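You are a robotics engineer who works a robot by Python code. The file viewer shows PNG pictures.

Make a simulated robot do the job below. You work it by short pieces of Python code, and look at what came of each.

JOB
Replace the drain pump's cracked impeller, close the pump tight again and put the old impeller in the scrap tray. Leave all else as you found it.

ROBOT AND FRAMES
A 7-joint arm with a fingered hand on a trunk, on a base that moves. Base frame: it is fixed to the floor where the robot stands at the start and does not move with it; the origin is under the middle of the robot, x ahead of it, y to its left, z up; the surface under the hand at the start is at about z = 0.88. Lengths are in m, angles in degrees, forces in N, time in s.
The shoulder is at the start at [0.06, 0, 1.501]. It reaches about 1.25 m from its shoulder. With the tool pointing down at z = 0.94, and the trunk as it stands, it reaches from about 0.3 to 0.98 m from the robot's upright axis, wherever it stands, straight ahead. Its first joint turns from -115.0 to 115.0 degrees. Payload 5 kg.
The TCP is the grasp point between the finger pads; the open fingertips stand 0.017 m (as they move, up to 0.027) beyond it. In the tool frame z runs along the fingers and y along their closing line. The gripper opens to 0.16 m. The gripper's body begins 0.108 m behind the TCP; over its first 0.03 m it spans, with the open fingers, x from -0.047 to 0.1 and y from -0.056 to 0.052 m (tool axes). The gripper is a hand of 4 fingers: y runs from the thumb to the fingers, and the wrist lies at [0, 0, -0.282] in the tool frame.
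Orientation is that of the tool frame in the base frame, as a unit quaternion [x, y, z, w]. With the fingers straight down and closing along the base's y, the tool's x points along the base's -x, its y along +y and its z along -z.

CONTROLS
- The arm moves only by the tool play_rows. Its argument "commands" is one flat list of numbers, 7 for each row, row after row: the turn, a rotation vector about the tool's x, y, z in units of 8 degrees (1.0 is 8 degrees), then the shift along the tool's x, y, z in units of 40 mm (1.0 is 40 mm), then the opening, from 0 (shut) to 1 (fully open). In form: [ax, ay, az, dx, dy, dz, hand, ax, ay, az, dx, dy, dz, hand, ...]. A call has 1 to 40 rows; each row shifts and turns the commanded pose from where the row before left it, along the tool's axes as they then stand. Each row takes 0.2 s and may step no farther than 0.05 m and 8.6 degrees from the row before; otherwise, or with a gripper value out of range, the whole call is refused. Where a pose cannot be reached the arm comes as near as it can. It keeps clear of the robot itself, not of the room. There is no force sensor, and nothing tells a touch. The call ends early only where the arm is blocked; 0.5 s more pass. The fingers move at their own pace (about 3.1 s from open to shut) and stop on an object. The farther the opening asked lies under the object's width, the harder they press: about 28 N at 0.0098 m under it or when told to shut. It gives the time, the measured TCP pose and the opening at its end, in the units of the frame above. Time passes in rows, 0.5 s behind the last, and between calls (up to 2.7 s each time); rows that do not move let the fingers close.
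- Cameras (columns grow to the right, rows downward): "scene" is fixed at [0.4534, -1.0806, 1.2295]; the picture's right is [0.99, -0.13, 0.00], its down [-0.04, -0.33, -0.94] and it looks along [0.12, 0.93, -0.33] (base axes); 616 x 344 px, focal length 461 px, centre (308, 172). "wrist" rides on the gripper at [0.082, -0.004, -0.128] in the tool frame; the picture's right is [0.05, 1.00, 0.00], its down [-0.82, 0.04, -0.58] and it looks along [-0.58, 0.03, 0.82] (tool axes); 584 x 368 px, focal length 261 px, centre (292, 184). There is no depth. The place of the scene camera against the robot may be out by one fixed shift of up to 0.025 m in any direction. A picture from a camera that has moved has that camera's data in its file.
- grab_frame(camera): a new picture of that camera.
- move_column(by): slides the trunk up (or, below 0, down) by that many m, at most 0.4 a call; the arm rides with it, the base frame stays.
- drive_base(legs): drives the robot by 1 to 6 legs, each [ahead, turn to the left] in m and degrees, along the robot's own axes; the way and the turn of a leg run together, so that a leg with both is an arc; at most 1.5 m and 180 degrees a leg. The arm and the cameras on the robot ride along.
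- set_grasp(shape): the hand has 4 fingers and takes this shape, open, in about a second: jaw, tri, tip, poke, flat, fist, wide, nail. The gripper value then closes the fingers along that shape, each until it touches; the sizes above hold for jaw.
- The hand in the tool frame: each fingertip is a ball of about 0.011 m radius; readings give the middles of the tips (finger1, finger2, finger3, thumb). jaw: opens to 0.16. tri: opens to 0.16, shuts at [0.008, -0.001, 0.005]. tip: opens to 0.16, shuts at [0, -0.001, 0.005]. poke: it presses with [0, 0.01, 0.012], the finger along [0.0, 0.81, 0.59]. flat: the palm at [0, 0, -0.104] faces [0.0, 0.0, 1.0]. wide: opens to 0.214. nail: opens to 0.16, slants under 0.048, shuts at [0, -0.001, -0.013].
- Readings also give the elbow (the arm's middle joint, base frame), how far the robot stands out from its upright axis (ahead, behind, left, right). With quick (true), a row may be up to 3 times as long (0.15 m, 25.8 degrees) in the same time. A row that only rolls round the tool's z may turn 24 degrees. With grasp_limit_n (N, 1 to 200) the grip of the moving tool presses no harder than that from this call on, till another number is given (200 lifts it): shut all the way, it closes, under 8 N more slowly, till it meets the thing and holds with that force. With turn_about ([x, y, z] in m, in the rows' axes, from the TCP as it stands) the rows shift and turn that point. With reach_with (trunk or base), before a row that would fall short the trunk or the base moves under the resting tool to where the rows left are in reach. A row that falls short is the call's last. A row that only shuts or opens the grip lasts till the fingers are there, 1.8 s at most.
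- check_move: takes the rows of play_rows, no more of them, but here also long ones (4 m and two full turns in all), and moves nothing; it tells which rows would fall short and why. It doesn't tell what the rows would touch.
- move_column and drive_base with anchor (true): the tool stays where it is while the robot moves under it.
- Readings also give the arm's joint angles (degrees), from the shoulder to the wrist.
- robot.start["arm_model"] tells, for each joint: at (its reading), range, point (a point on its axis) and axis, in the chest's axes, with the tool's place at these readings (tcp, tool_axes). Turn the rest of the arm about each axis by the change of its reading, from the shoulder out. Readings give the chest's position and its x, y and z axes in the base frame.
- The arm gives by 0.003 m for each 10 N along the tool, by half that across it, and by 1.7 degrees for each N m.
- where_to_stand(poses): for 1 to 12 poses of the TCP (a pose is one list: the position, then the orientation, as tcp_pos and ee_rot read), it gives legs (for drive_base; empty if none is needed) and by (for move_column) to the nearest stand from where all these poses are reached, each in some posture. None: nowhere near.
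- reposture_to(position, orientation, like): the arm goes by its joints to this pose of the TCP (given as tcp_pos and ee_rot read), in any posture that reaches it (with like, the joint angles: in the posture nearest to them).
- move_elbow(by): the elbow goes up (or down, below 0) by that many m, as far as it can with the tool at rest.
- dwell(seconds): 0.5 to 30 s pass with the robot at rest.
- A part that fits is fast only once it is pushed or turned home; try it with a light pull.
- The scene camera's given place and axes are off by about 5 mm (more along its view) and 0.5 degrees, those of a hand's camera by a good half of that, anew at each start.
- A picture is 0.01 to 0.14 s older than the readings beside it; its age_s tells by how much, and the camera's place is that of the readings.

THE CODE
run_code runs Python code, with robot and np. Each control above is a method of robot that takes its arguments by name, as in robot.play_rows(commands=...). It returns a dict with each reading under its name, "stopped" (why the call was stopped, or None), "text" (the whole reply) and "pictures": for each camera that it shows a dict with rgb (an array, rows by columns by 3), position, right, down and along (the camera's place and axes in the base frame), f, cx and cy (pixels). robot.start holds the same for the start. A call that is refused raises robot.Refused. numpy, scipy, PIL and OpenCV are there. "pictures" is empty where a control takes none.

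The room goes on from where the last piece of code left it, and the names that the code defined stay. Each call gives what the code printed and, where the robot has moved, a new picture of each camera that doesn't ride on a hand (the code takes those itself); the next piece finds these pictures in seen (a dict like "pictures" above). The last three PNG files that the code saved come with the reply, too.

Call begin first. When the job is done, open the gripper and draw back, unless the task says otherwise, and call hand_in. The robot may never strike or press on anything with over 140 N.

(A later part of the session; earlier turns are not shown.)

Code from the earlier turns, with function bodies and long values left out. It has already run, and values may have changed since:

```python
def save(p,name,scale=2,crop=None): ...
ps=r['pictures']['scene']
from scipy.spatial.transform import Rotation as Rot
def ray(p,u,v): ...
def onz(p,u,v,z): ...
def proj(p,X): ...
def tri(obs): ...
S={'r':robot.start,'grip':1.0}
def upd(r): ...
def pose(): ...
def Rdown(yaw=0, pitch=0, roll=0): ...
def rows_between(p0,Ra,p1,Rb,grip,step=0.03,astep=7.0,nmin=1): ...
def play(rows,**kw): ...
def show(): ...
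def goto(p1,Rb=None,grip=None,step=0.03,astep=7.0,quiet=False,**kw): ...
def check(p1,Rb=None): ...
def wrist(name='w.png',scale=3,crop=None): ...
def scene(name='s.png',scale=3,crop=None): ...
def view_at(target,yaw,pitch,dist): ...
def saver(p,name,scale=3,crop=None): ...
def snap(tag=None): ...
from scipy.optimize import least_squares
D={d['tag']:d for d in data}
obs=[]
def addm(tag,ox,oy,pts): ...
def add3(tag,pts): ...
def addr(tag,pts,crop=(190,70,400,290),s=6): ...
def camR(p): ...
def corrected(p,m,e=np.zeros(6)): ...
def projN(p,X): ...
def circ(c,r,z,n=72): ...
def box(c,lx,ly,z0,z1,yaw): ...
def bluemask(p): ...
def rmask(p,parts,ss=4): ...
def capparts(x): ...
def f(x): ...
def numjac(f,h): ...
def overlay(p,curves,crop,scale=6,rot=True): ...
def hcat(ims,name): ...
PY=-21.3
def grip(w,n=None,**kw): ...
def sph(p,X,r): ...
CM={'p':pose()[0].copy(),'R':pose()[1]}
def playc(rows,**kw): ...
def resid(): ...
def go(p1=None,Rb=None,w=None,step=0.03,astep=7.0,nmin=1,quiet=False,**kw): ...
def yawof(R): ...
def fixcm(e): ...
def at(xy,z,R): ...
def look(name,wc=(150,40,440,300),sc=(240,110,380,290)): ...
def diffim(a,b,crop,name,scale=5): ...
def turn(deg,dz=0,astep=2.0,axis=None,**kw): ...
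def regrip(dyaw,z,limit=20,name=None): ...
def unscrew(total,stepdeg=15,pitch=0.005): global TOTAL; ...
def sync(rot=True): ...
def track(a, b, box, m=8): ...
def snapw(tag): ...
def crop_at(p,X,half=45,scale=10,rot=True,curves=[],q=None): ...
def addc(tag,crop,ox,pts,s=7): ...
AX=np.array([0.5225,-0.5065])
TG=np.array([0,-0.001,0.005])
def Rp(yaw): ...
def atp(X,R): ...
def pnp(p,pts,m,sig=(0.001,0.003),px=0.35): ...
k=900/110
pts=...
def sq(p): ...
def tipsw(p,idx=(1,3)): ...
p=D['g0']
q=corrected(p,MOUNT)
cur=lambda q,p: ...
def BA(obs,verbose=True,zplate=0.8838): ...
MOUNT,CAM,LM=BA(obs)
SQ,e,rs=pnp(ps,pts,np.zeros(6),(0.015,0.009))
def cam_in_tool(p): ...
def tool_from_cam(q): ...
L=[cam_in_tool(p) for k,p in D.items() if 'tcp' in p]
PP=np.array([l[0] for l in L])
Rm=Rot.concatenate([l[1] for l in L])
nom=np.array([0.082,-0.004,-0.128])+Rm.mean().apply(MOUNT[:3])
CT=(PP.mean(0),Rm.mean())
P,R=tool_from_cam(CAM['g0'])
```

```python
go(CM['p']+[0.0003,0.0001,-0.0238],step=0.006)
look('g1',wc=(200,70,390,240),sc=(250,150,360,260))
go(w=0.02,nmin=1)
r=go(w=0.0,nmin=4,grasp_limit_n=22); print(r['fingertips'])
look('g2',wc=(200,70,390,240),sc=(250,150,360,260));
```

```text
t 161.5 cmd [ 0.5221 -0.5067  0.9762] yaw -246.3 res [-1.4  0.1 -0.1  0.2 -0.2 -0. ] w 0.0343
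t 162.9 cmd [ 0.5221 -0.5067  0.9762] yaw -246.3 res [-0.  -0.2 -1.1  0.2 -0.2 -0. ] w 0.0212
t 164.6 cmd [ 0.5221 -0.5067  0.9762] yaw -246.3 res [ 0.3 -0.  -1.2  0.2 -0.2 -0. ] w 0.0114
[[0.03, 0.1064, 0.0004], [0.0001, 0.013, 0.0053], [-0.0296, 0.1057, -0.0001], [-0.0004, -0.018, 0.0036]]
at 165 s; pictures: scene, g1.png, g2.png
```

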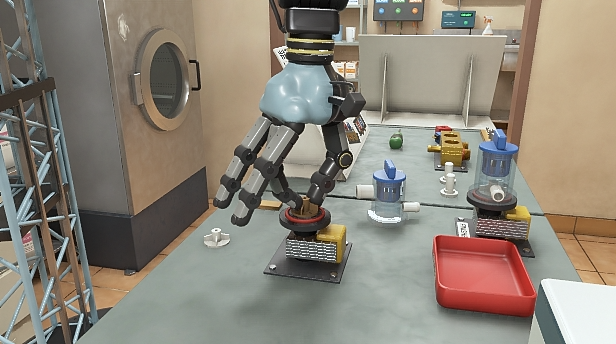

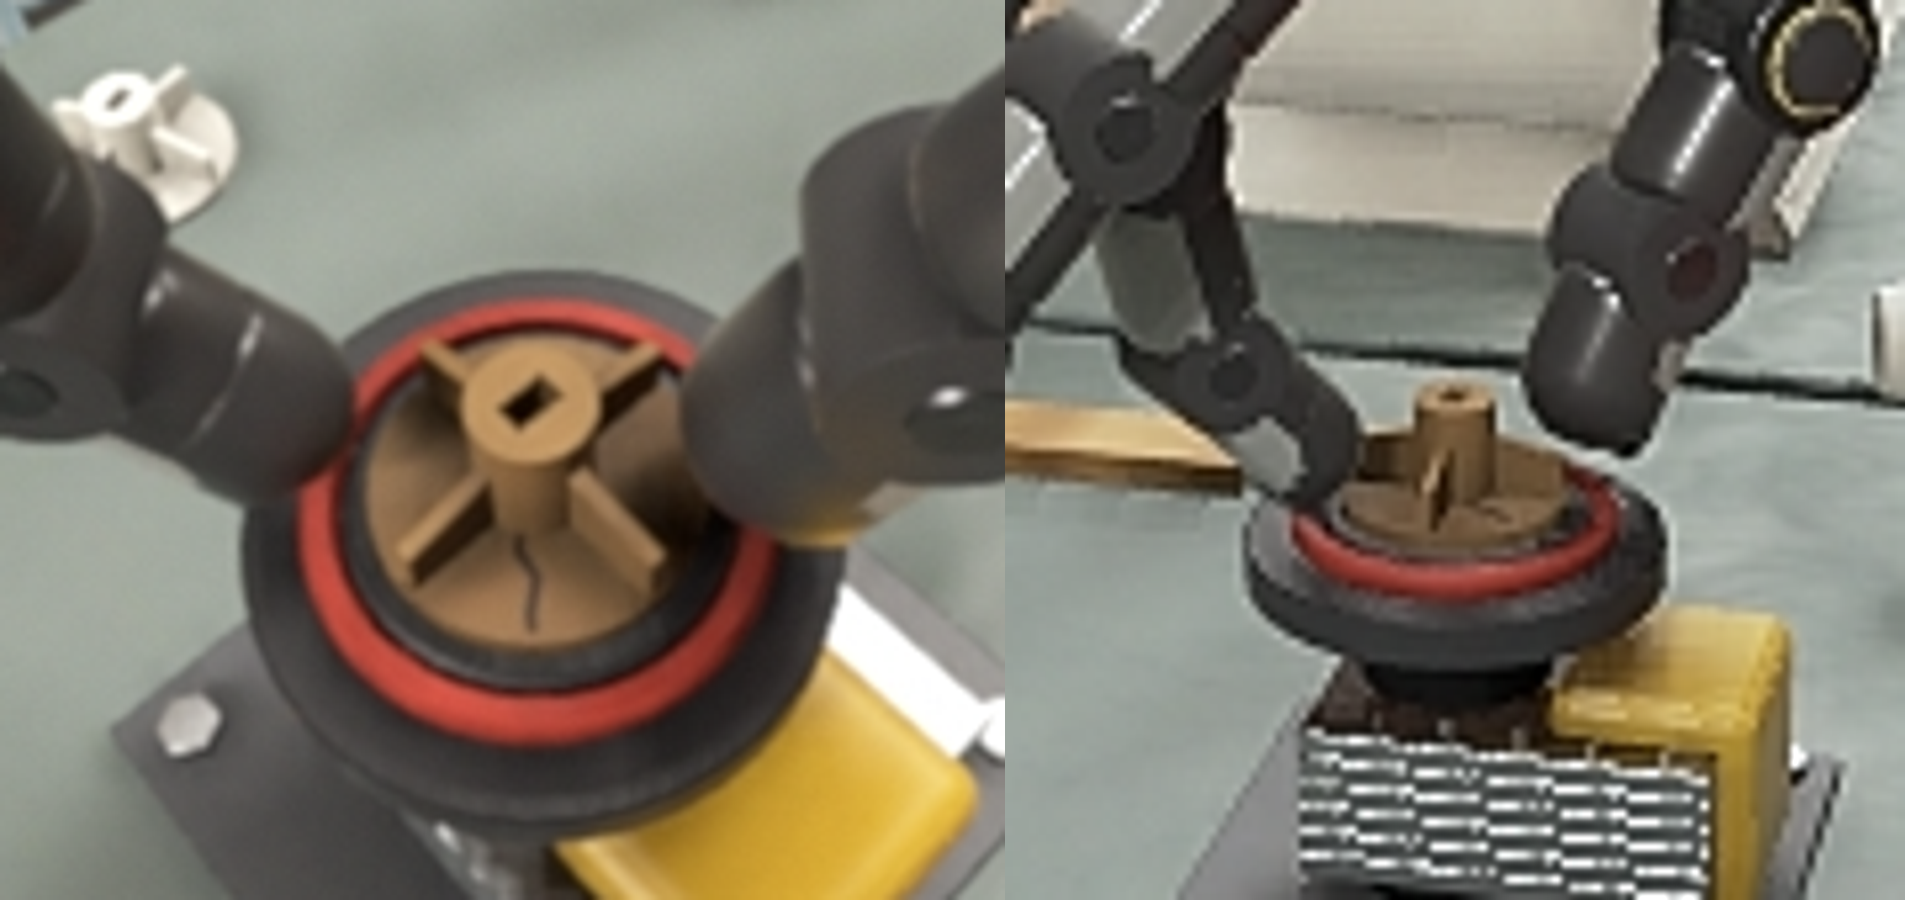

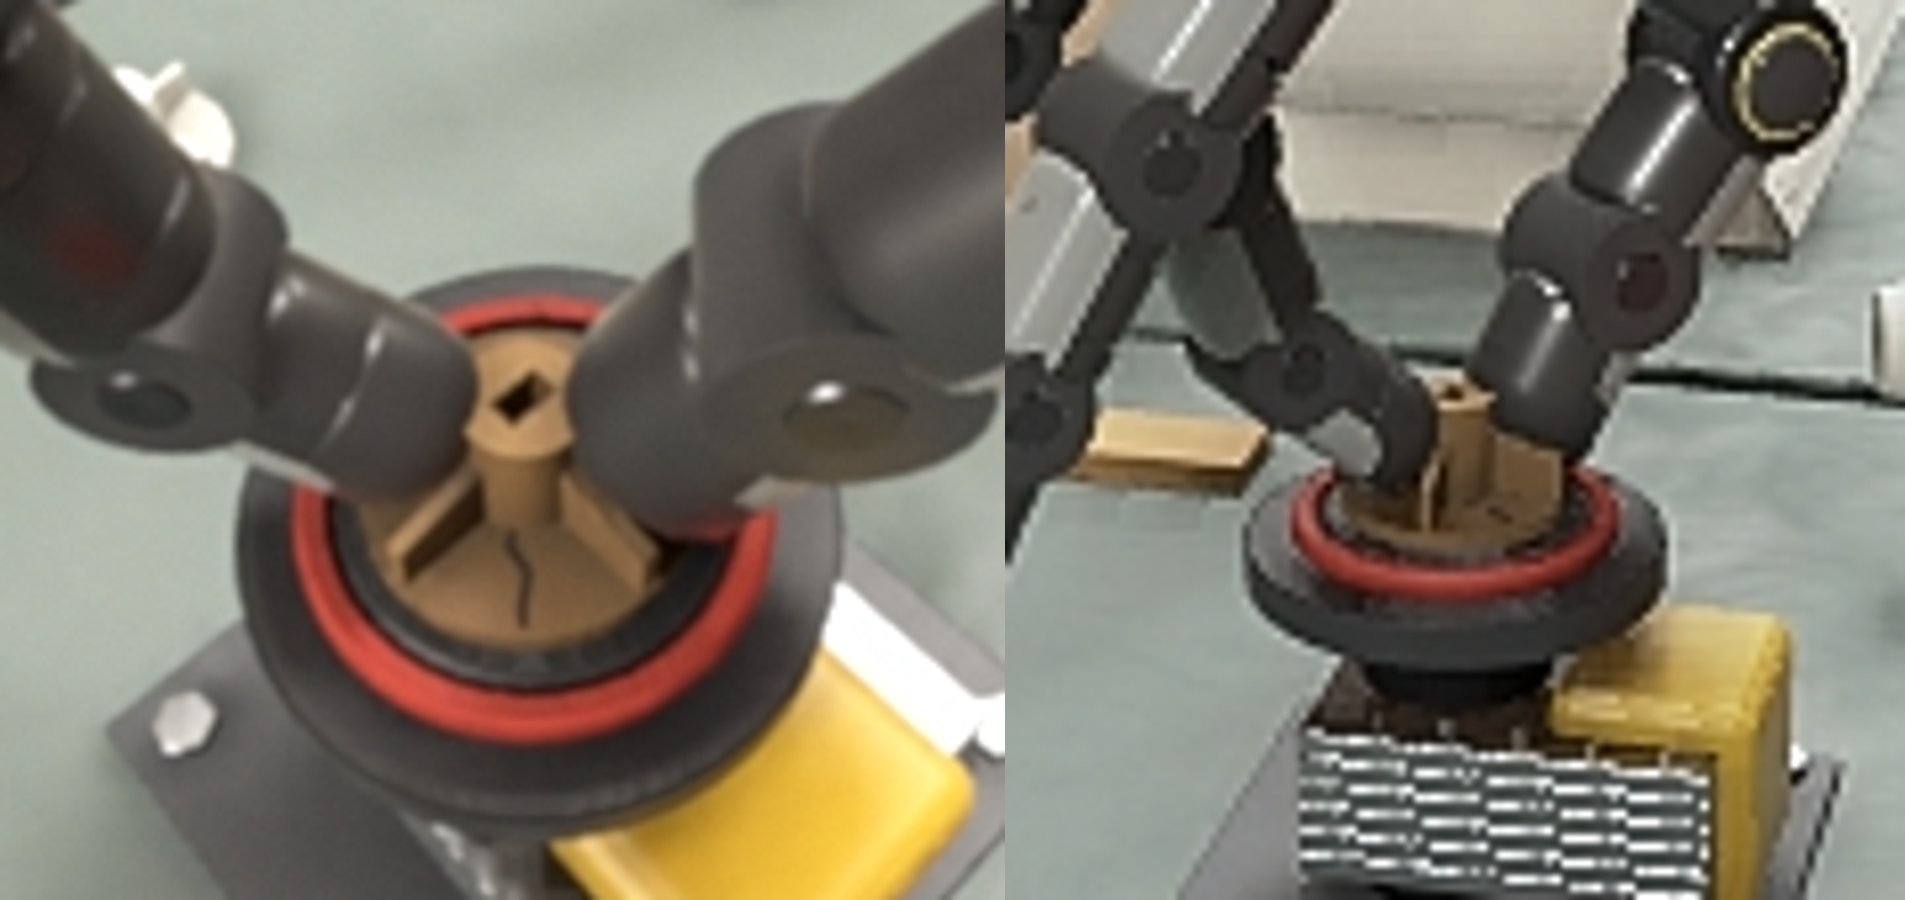

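```python
go(nmin=2)
for i in range(3):
    r=go(CM['p']+[0,0,0.002],nmin=2); print(r['fingertips'][1],r['fingertips'][3])
look('g3',wc=(200,70,390,240),sc=(250,150,360,260));
```

```text
t 165.2 cmd [ 0.5221 -0.5067  0.9762] yaw -246.3 res [ 0.2 -0.  -1.2  0.2 -0.2 -0. ] w 0.0114
t 166.1 cmd [ 0.5221 -0.5067  0.9782] yaw -246.3 res [-0.2 -1.3 -0.3  0.2 -0.2 -0. ] w 0.0114
[0.0001, 0.013, 0.0053] [-0.0004, -0.018, 0.0036]
t 166.7 cmd [ 0.5221 -0.5067  0.9802] yaw -246.3 res [-0.  -1.2  0.1  0.2 -0.2 -0. ] w 0.0114
[0.0001, 0.013, 0.0053] [-0.0004, -0.018, 0.0036]
t 167.3 cmd [ 0.5221 -0.5067  0.9822] yaw -246.3 res [ 0.2 -0.4  1.   0.2 -0.2 -0. ] w 0.0114
[0.0001, 0.013, 0.0053] [-0.0004, -0.018, 0.0036]
at 167 s; pictures: scene, g3.png
```

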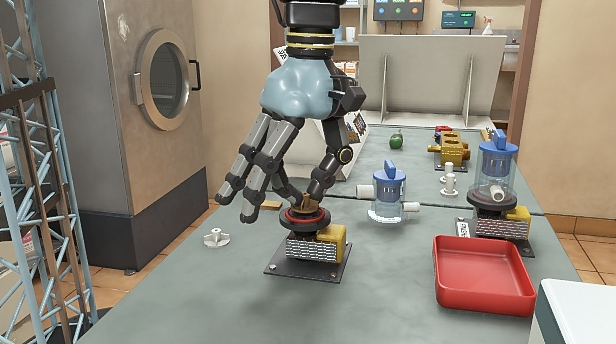

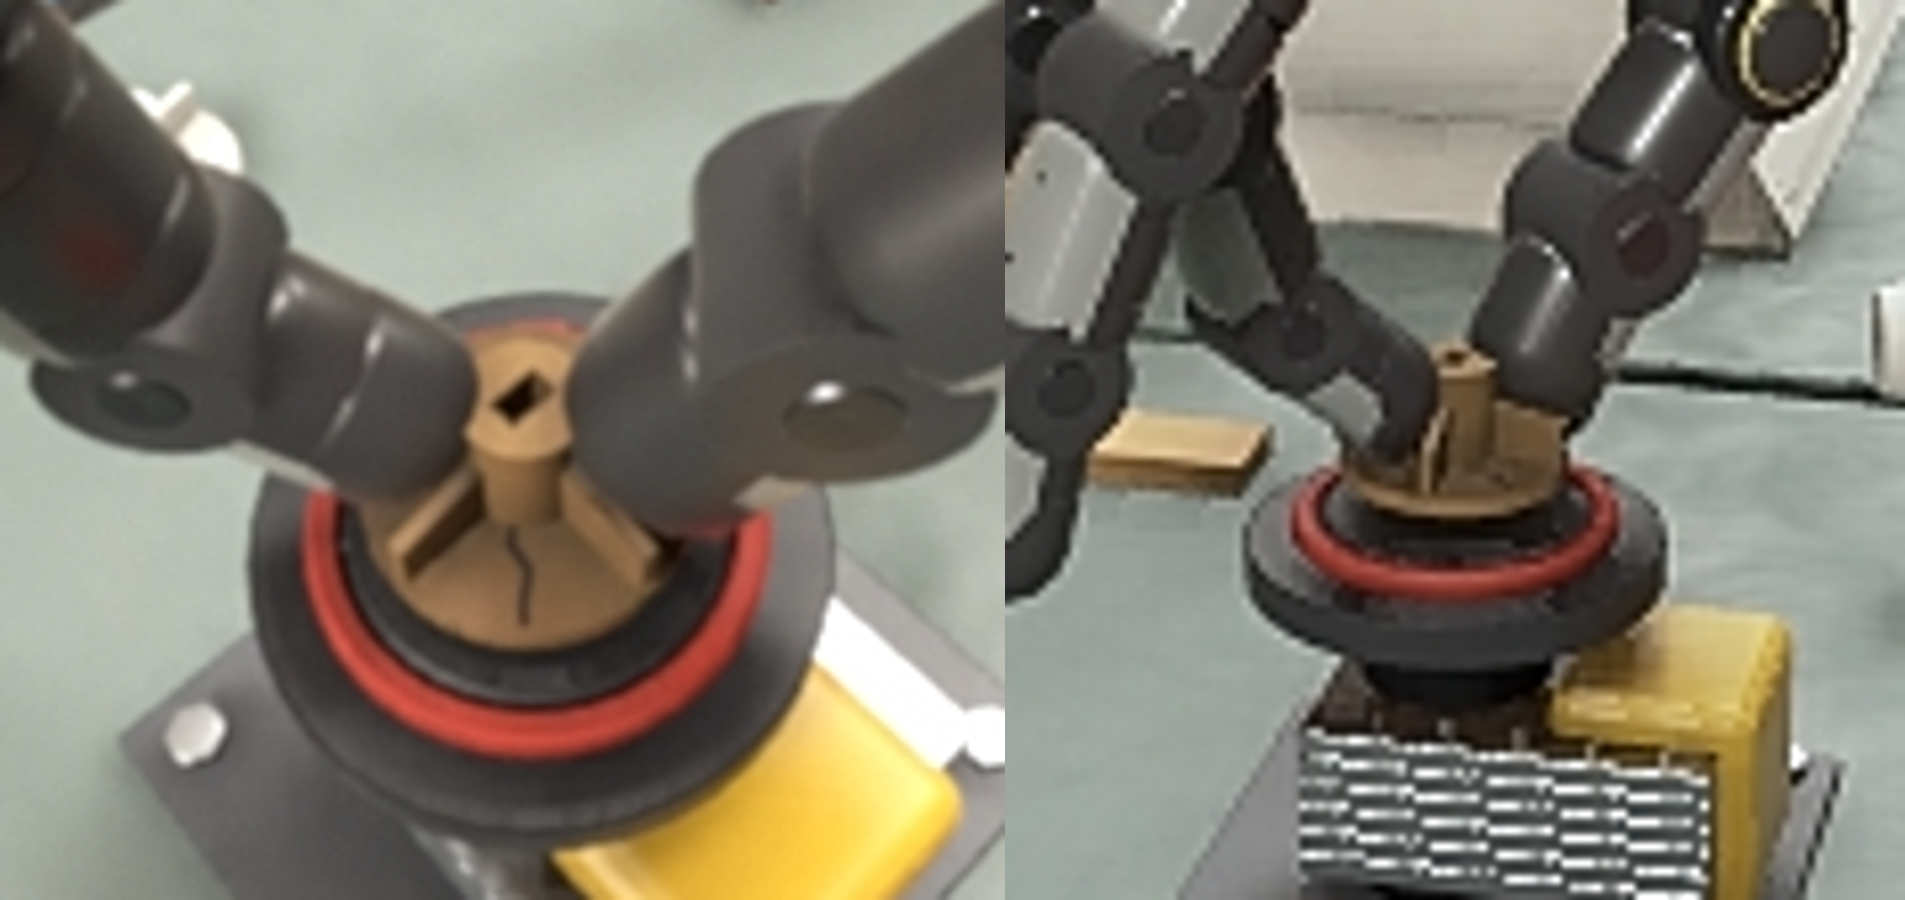

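```python
go(CM['p']+[0,0,0.006],step=0.002); look('g4',wc=(200,70,390,240),sc=(250,150,360,260))
go(CM['p']+[0,0,0.008],step=0.002); look('g5',wc=(200,70,390,240),sc=(250,150,360,260))
go(CM['p']+[0,0,0.015],step=0.003); look('g6',wc=(200,50,390,240),sc=(250,150,360,260));
```

```text
t 168.5 cmd [ 0.5221 -0.5067  0.9882] yaw -246.3 res [-1.2 -0.8 -0.   0.2 -0.2 -0. ] w 0.0114
t 169.8 cmd [ 0.5221 -0.5067  0.9962] yaw -246.3 res [-0.5 -0.1  0.9  0.2 -0.2 -0. ] w 0.0114
t 171.1 cmd [ 0.5221 -0.5067  1.0112] yaw -246.3 res [-1.2 -0.3  0.2  0.2 -0.2 -0. ] w 0.0114
at 171 s; pictures: scene, g4.png, g5.png, g6.png
```

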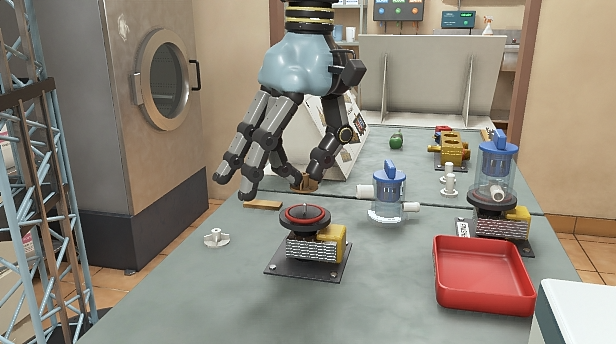

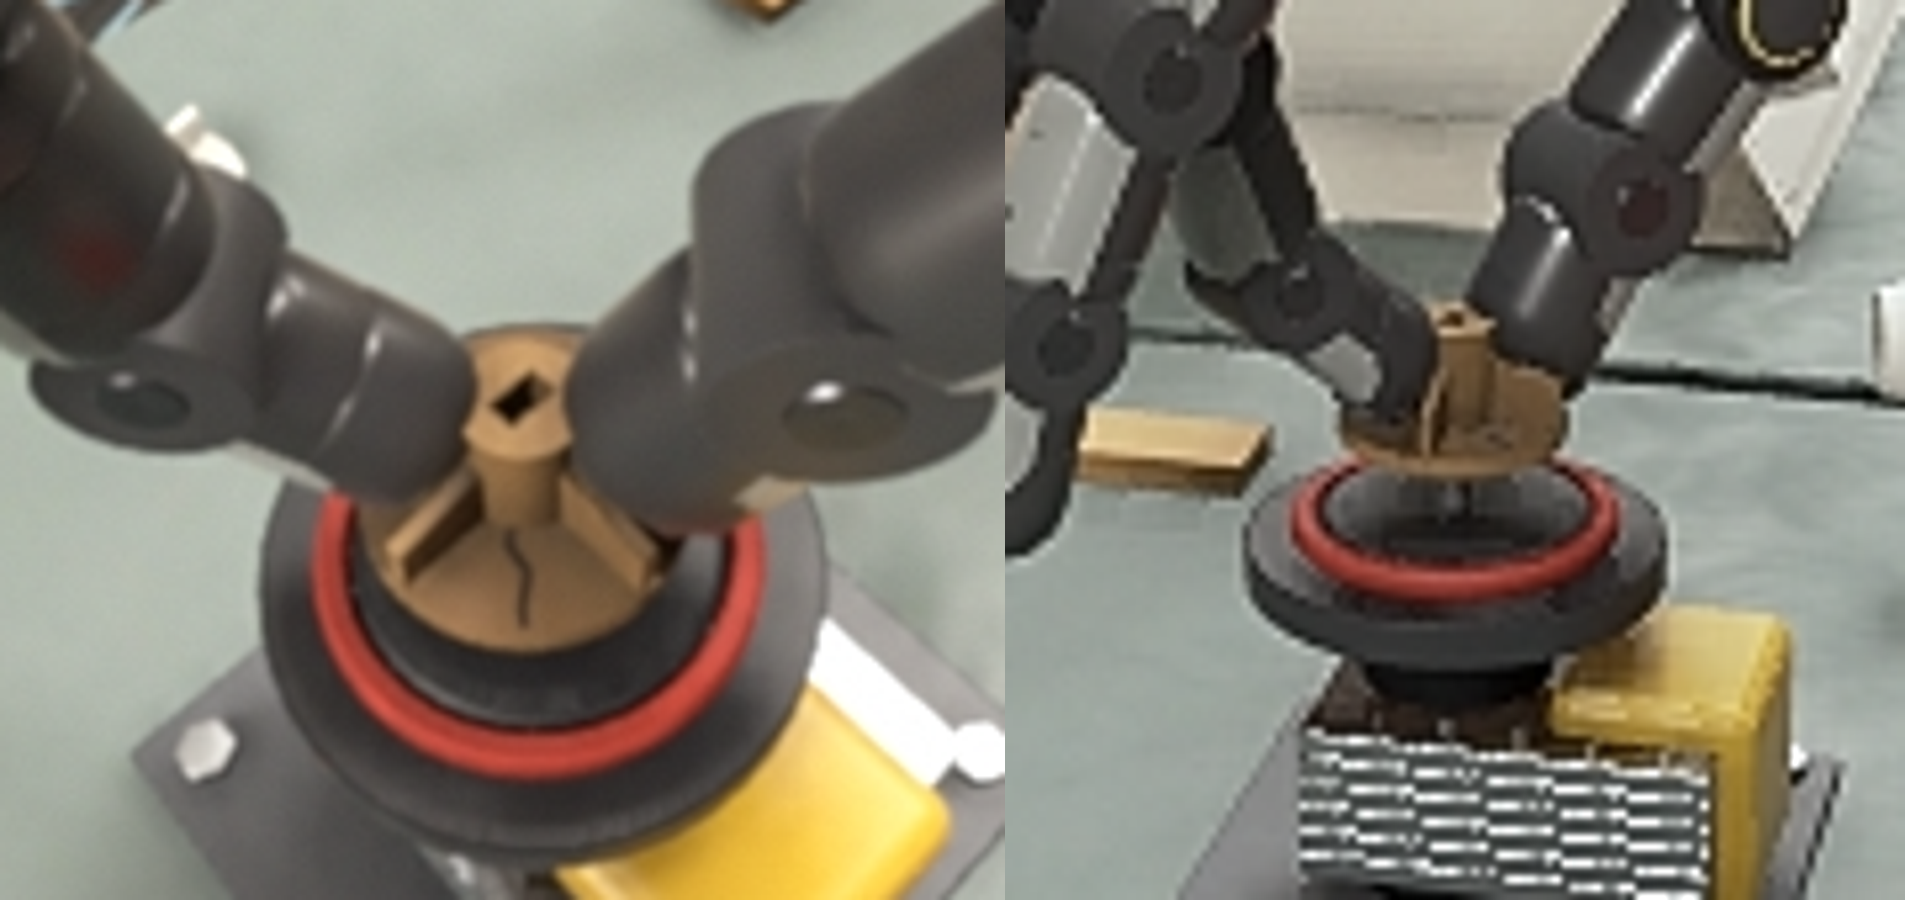

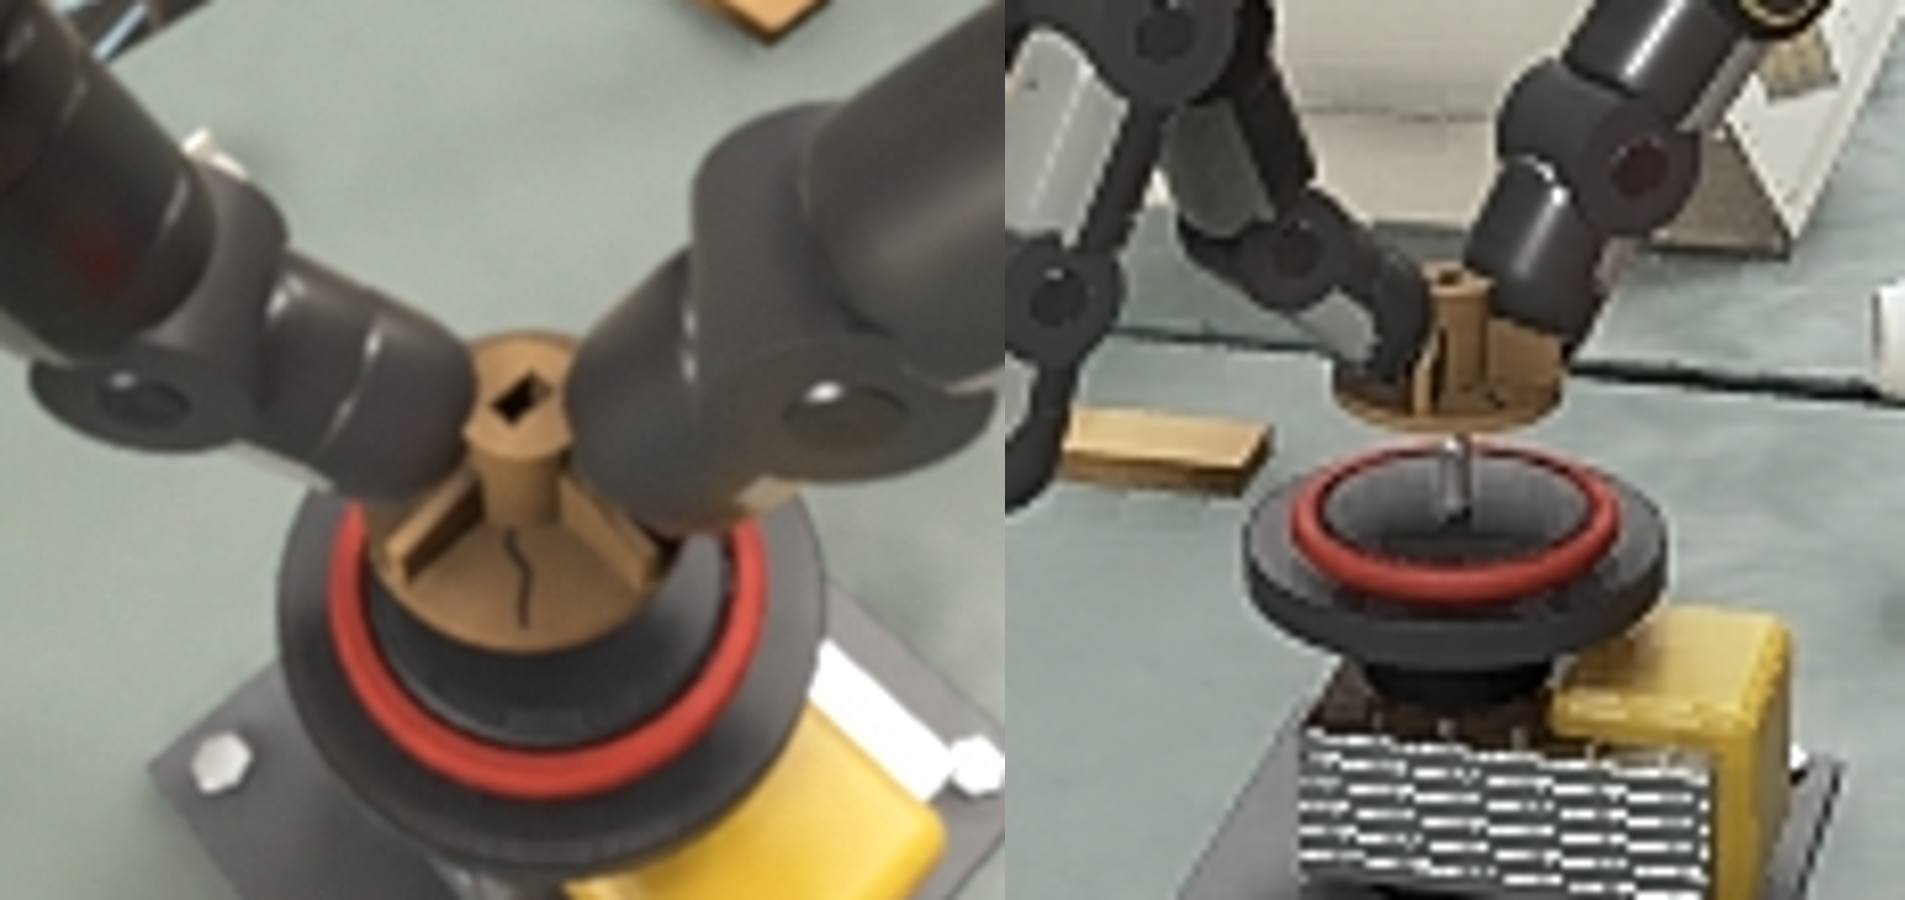

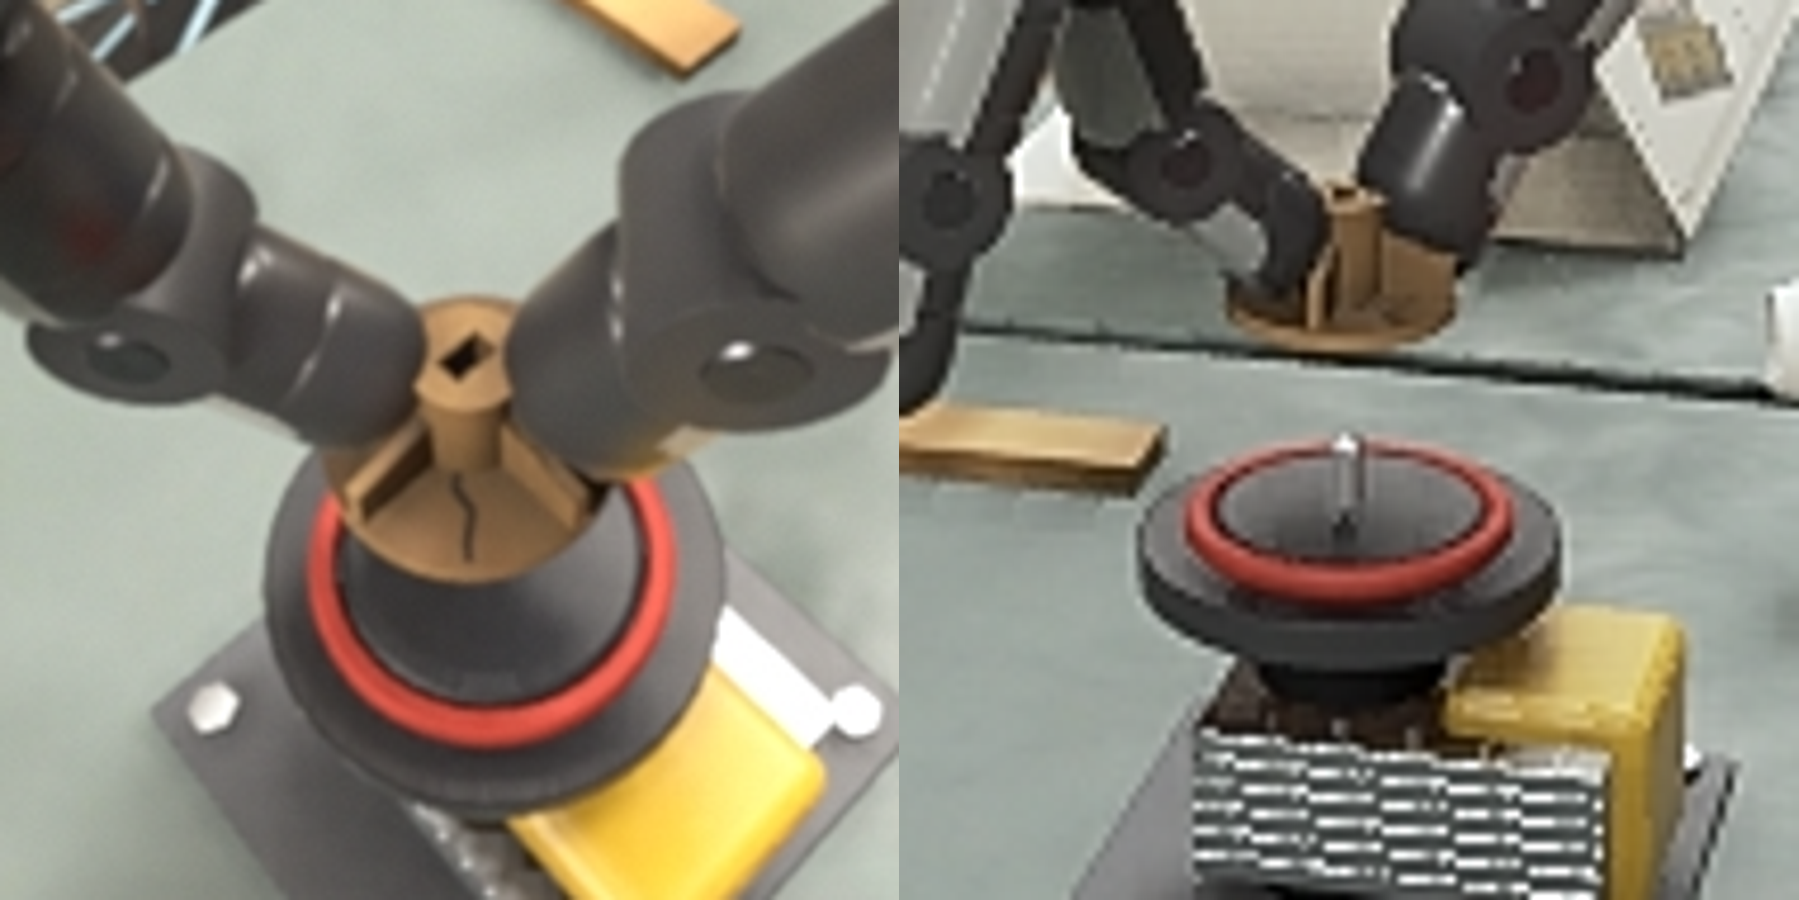

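```python
def uvc(crop,ox,u,v,s=7): return crop[2]-(u-ox)/s,crop[3]-v/s
c4=(221,103,361,243)
T=[]
for a,b,c in (((1215,272),(806/3,450/3),(1305/3,710/3)),((1886,292),(634/3,391/3),(1312/3,878/3)),((1822,155),(600/3,512/3),(1603/3,888/3)),((1272,142),(768/3,563/3),(1530/3,718/3))):
    X,e=tri([(CAM['o4'],*uvc(c4,980,*a)),(CAM['w1'],*b),(SQ,*c)]); T.append(X); print(X,e)
TC=np.mean(T,0); print(TC)
go(CM['p']+[0,0,0.04],step=0.015)
Rt=Rp(PY-270)
go(atp([TC[0]-0.008,TC[1]-0.012,1.045],Rt),Rt,step=0.02,astep=5)
print(S['r']['joint angles'])
go(atp([TC[0]-0.008,TC[1]-0.012,0.96],Rt),step=0.015)
look('t0',wc=(100,0,490,330),sc=(340,130,580,335));
```

```text
[ 0.7059 -0.519   0.9103] [array([-1.9, -2.7]), array([0.1, 2.2]), array([-2. , -1.4])]
[ 0.6625 -0.6433  0.9081] [array([ 0. , -4.6]), array([-1.7,  0.8]), array([ 0.3, -4.7])]
[ 0.7604 -0.6792  0.912 ] [array([0.9, 0.1]), array([-0.7,  0. ]), array([-0.7,  0.3])]
[ 0.8047 -0.5501  0.9115] [array([0. , 0.5]), array([0.1, 0.4]), array([-0.7,  0.9])]
[ 0.7334 -0.5979  0.9105]
t 172.1 cmd [ 0.5221 -0.5067  1.0512] yaw -246.3 res [ 0.6 -0.6  0.9  0.2 -0.2 -0. ] w 0.0114
t 175.0 cmd [ 0.7247 -0.6097  1.05  ] yaw -291.3 res [-0.7 -1.2 -1.9  0.2  0.1  0. ] w 0.0113
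[26.8, 89.1, -53.6, 39.6, 57.8, 71.1, 141.7]
t 176.7 cmd [ 0.7247 -0.6097  0.965 ] yaw -291.3 res [-2.1 -0.   0.4  0.1 -0.2  0. ] w 0.0104
at 177 s; pictures: scene
```

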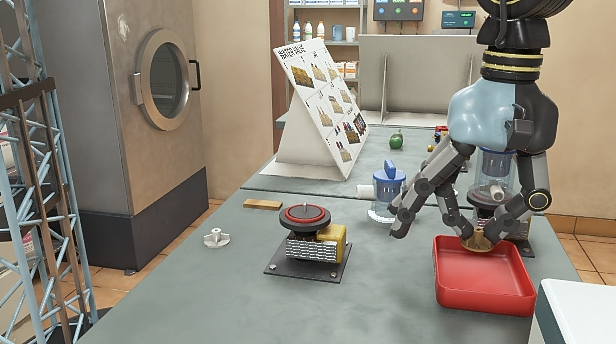

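View /workdir/runs/start0/t0.png

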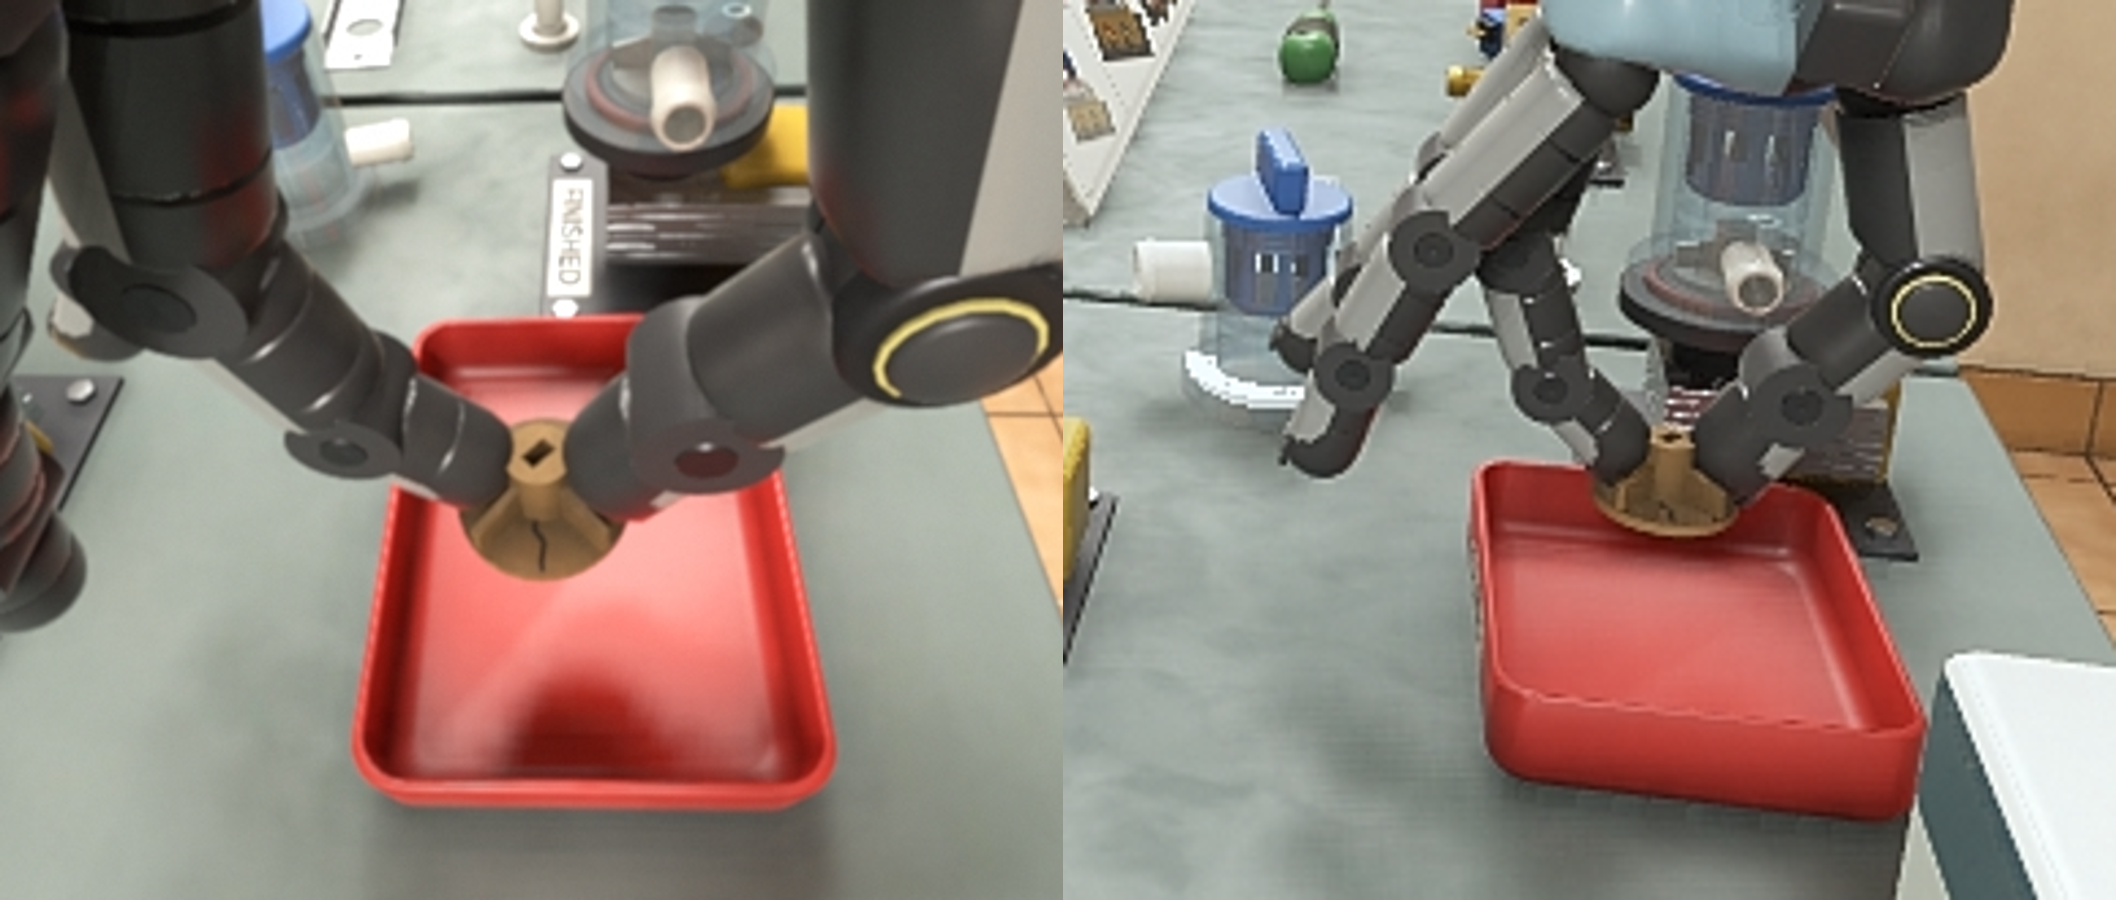

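```python
print(S['r']['text'])
check(CM['p']-[0,0,0.062],CM['R']);
```

```text
time_s: 176.7
tcp_pos: [0.7226, -0.6097, 0.9654]
ee_rot: [-0.564, 0.825, 0.023, -0.014]
width: 0.0104
shape: tip
fingertips: [[0.0297, 0.0939, 0.0046], [-0.0005, 0.0151, 0.0061], [-0.0301, 0.1008, 0.0033], [-0.0003, -0.0168, 0.0049]]
joint angles: [30.6, 96.6, -51.9, 30.0, 57.1, 68.7, 145.8]
elbow: [0.4667, -0.2763, 1.4136]
joints allow a turn about the tool's z of: [20.0, -320.0]
trunk travel left (down, up): [-0.856, 0.134]
robot x, y, heading: [-0.0005, -0.0024, -0.0]
stands out: [0.801, 0.31, 0.35, 0.718]
chest position: [0.0003, 0.0001, 1.4999]
chest axes: [[1.0, 0.0, -0.0001], [0.0, 1.0, 0.0], [0.0001, 0.0, 1.0]]
would fall short: row 2 (row 2: the arm is stretched; short by 0.018 m and 0.0 degrees; the last pose is in reach with the trunk moved by -0.05 m; with reach_with the robot looks for a place from which the rows are in reach)
fingertips at the last pose, as now bent (base frame): [[0.627, -0.604, 0.904], [0.711, -0.604, 0.898], [0.643, -0.545, 0.906], [0.741, -0.616, 0.898]]
at 177 s; pictures: scene
```

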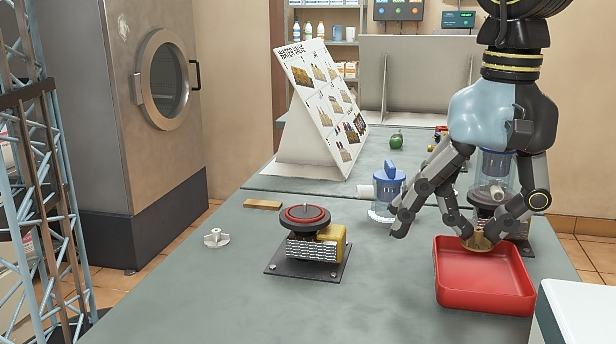

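```python
r=upd(robot.move_column(by=-0.10,anchor=True)); print(r['text'])
r=upd(robot.move_elbow(by=0.08)); print(r['text'])
print(resid())
check(CM['p']-[0,0,0.062],CM['R']);
```

```text
time_s: 179.0
tcp_pos: [0.7228, -0.6101, 0.9648]
ee_rot: [-0.564, 0.825, 0.025, -0.017]
width: 0.0103
shape: tip
fingertips: [[0.0297, 0.0939, 0.0046], [-0.0005, 0.0151, 0.0061], [-0.0301, 0.1008, 0.0033], [-0.0003, -0.0168, 0.0049]]
joint angles: [26.0, 88.5, -55.4, 40.8, 59.3, 72.2, 140.9]
elbow: [0.494, -0.2532, 1.3878]
trunk travel left (down, up): [-0.756, 0.234]
robot x, y, heading: [-0.0005, -0.0024, -0.0]
stands out: [0.8, 0.31, 0.35, 0.719]
chest position: [0.0009, -0.0, 1.4018]
chest axes: [[1.0, 0.0, -0.0002], [0.0, 1.0, 0.0002], [0.0002, -0.0002, 1.0]]
time_s: 181.1
tcp_pos: [0.7232, -0.6101, 0.9652]
ee_rot: [-0.564, 0.825, 0.026, -0.016]
width: 0.0093
shape: tip
fingertips: [[0.0297, 0.0939, 0.0046], [-0.0005, 0.0151, 0.0061], [-0.0298, 0.1068, -0.001], [-0.0003, -0.0168, 0.0049]]
joint angles: [30.9, 86.6, -37.6, 38.5, 40.9, 66.5, 146.1]
elbow: [0.4755, -0.2828, 1.4229]
out of reach, approached as far as the arm can: row 1
trunk travel left (down, up): [-0.756, 0.234]
robot x, y, heading: [-0.0005, -0.0024, -0.0]
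stands out: [0.803, 0.31, 0.35, 0.719]
chest position: [0.0001, 0.0001, 1.4295]
chest axes: [[1.0, 0.0, -0.0002], [0.0, 1.0, 0.0002], [0.0002, -0.0002, 1.0]]
[-1.5031 -0.4486  0.152   0.2637  0.2143  0.0112]
every row is in reach
fingertips at the last pose, as now bent (base frame): [[0.626, -0.603, 0.904], [0.711, -0.604, 0.898], [0.636, -0.543, 0.91], [0.741, -0.616, 0.899]]
at 181 s; pictures: scene
```

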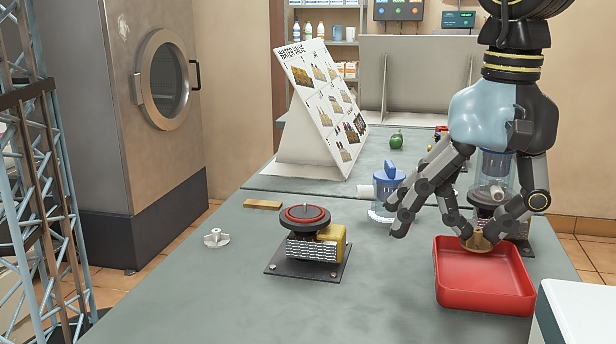

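```python
go([*CM['p'][:2],0.925],step=0.008); print(S['r']['fingertips'])
go([*CM['p'][:2],0.910],step=0.004); print(S['r']['fingertips'])
prev=scene(None)
for i in range(4):
    go(CM['p']-[0,0,0.002],nmin=1)
    s_=scene(None); d,c=track(prev,s_,(505,215,548,255)); prev=s_
    print('   z',S['r']['tcp_pos'][2],'hand moved px',d,c)
    if d[1]<0.6: break
look('t1',wc=(150,30,440,300),sc=(380,190,560,335));
```

```text
t 182.8 cmd [ 0.7247 -0.6097  0.925 ] yaw -291.3 res [-0.8  0.8  0.6  0.3  0.2  0. ] w 0.0093
[[0.0297, 0.0939, 0.0046], [-0.0005, 0.0151, 0.0061], [-0.0298, 0.1068, -0.001], [-0.0003, -0.0168, 0.0049]]
t 184.2 cmd [ 0.7247 -0.6097  0.91  ] yaw -291.3 res [-0.6 -1.2 -1.6  0.3  0.2  0. ] w 0.0093
[[0.0297, 0.0939, 0.0046], [-0.0005, 0.0151, 0.0061], [-0.0298, 0.1068, -0.001], [-0.0003, -0.0168, 0.0049]]
t 184.8 cmd [ 0.7247 -0.6097  0.908 ] yaw -291.3 res [-1.1 -1.7 -0.4  0.3  0.2  0. ] w 0.0093
   z 0.9076 hand moved px [-0.375  1.625] 0.95
t 185.5 cmd [ 0.7247 -0.6097  0.906 ] yaw -291.3 res [-0.7  0.5 -0.1  0.3  0.2  0. ] w 0.0092
   z 0.9059 hand moved px [-0.375  0.5  ] 0.96
at 186 s; pictures: scene
```

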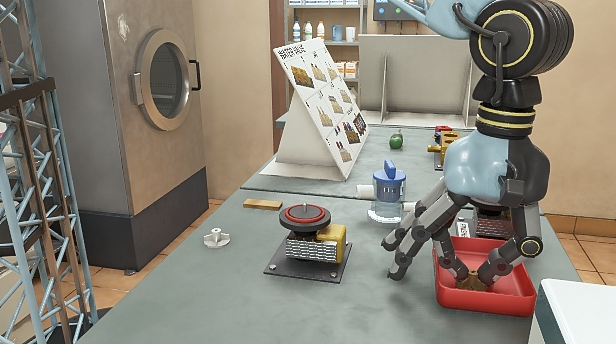

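```python
r=go(w=0.03,nmin=2); print(r['fingertips'])
look('t2',wc=(150,30,440,280),sc=(400,200,560,335))
go([*CM['p'][:2],0.94],step=0.006)
go([*CM['p'][:2],1.06],step=0.02)
look('t3',wc=(150,0,440,250),sc=(400,190,560,335));
```

```text
t 187.5 cmd [ 0.7247 -0.6097  0.906 ] yaw -291.3 res [-0.8  0.5 -0.5  0.3  0.2  0. ] w 0.0309
[[0.0298, 0.1241, -0.0148], [0.0002, 0.0257, 0.0062], [-0.0306, 0.1236, -0.0153], [-0.0001, -0.0278, 0.0047]]
t 189.2 cmd [ 0.7247 -0.6097  0.94  ] yaw -291.3 res [-1.3  0.2  0.9  0.3  0.2  0. ] w 0.0304
t 191.3 cmd [ 0.7247 -0.6097  1.06  ] yaw -291.3 res [ 0.3  0.3  0.4  0.1 -0.   0. ] w 0.0304
at 191 s; pictures: scene
```

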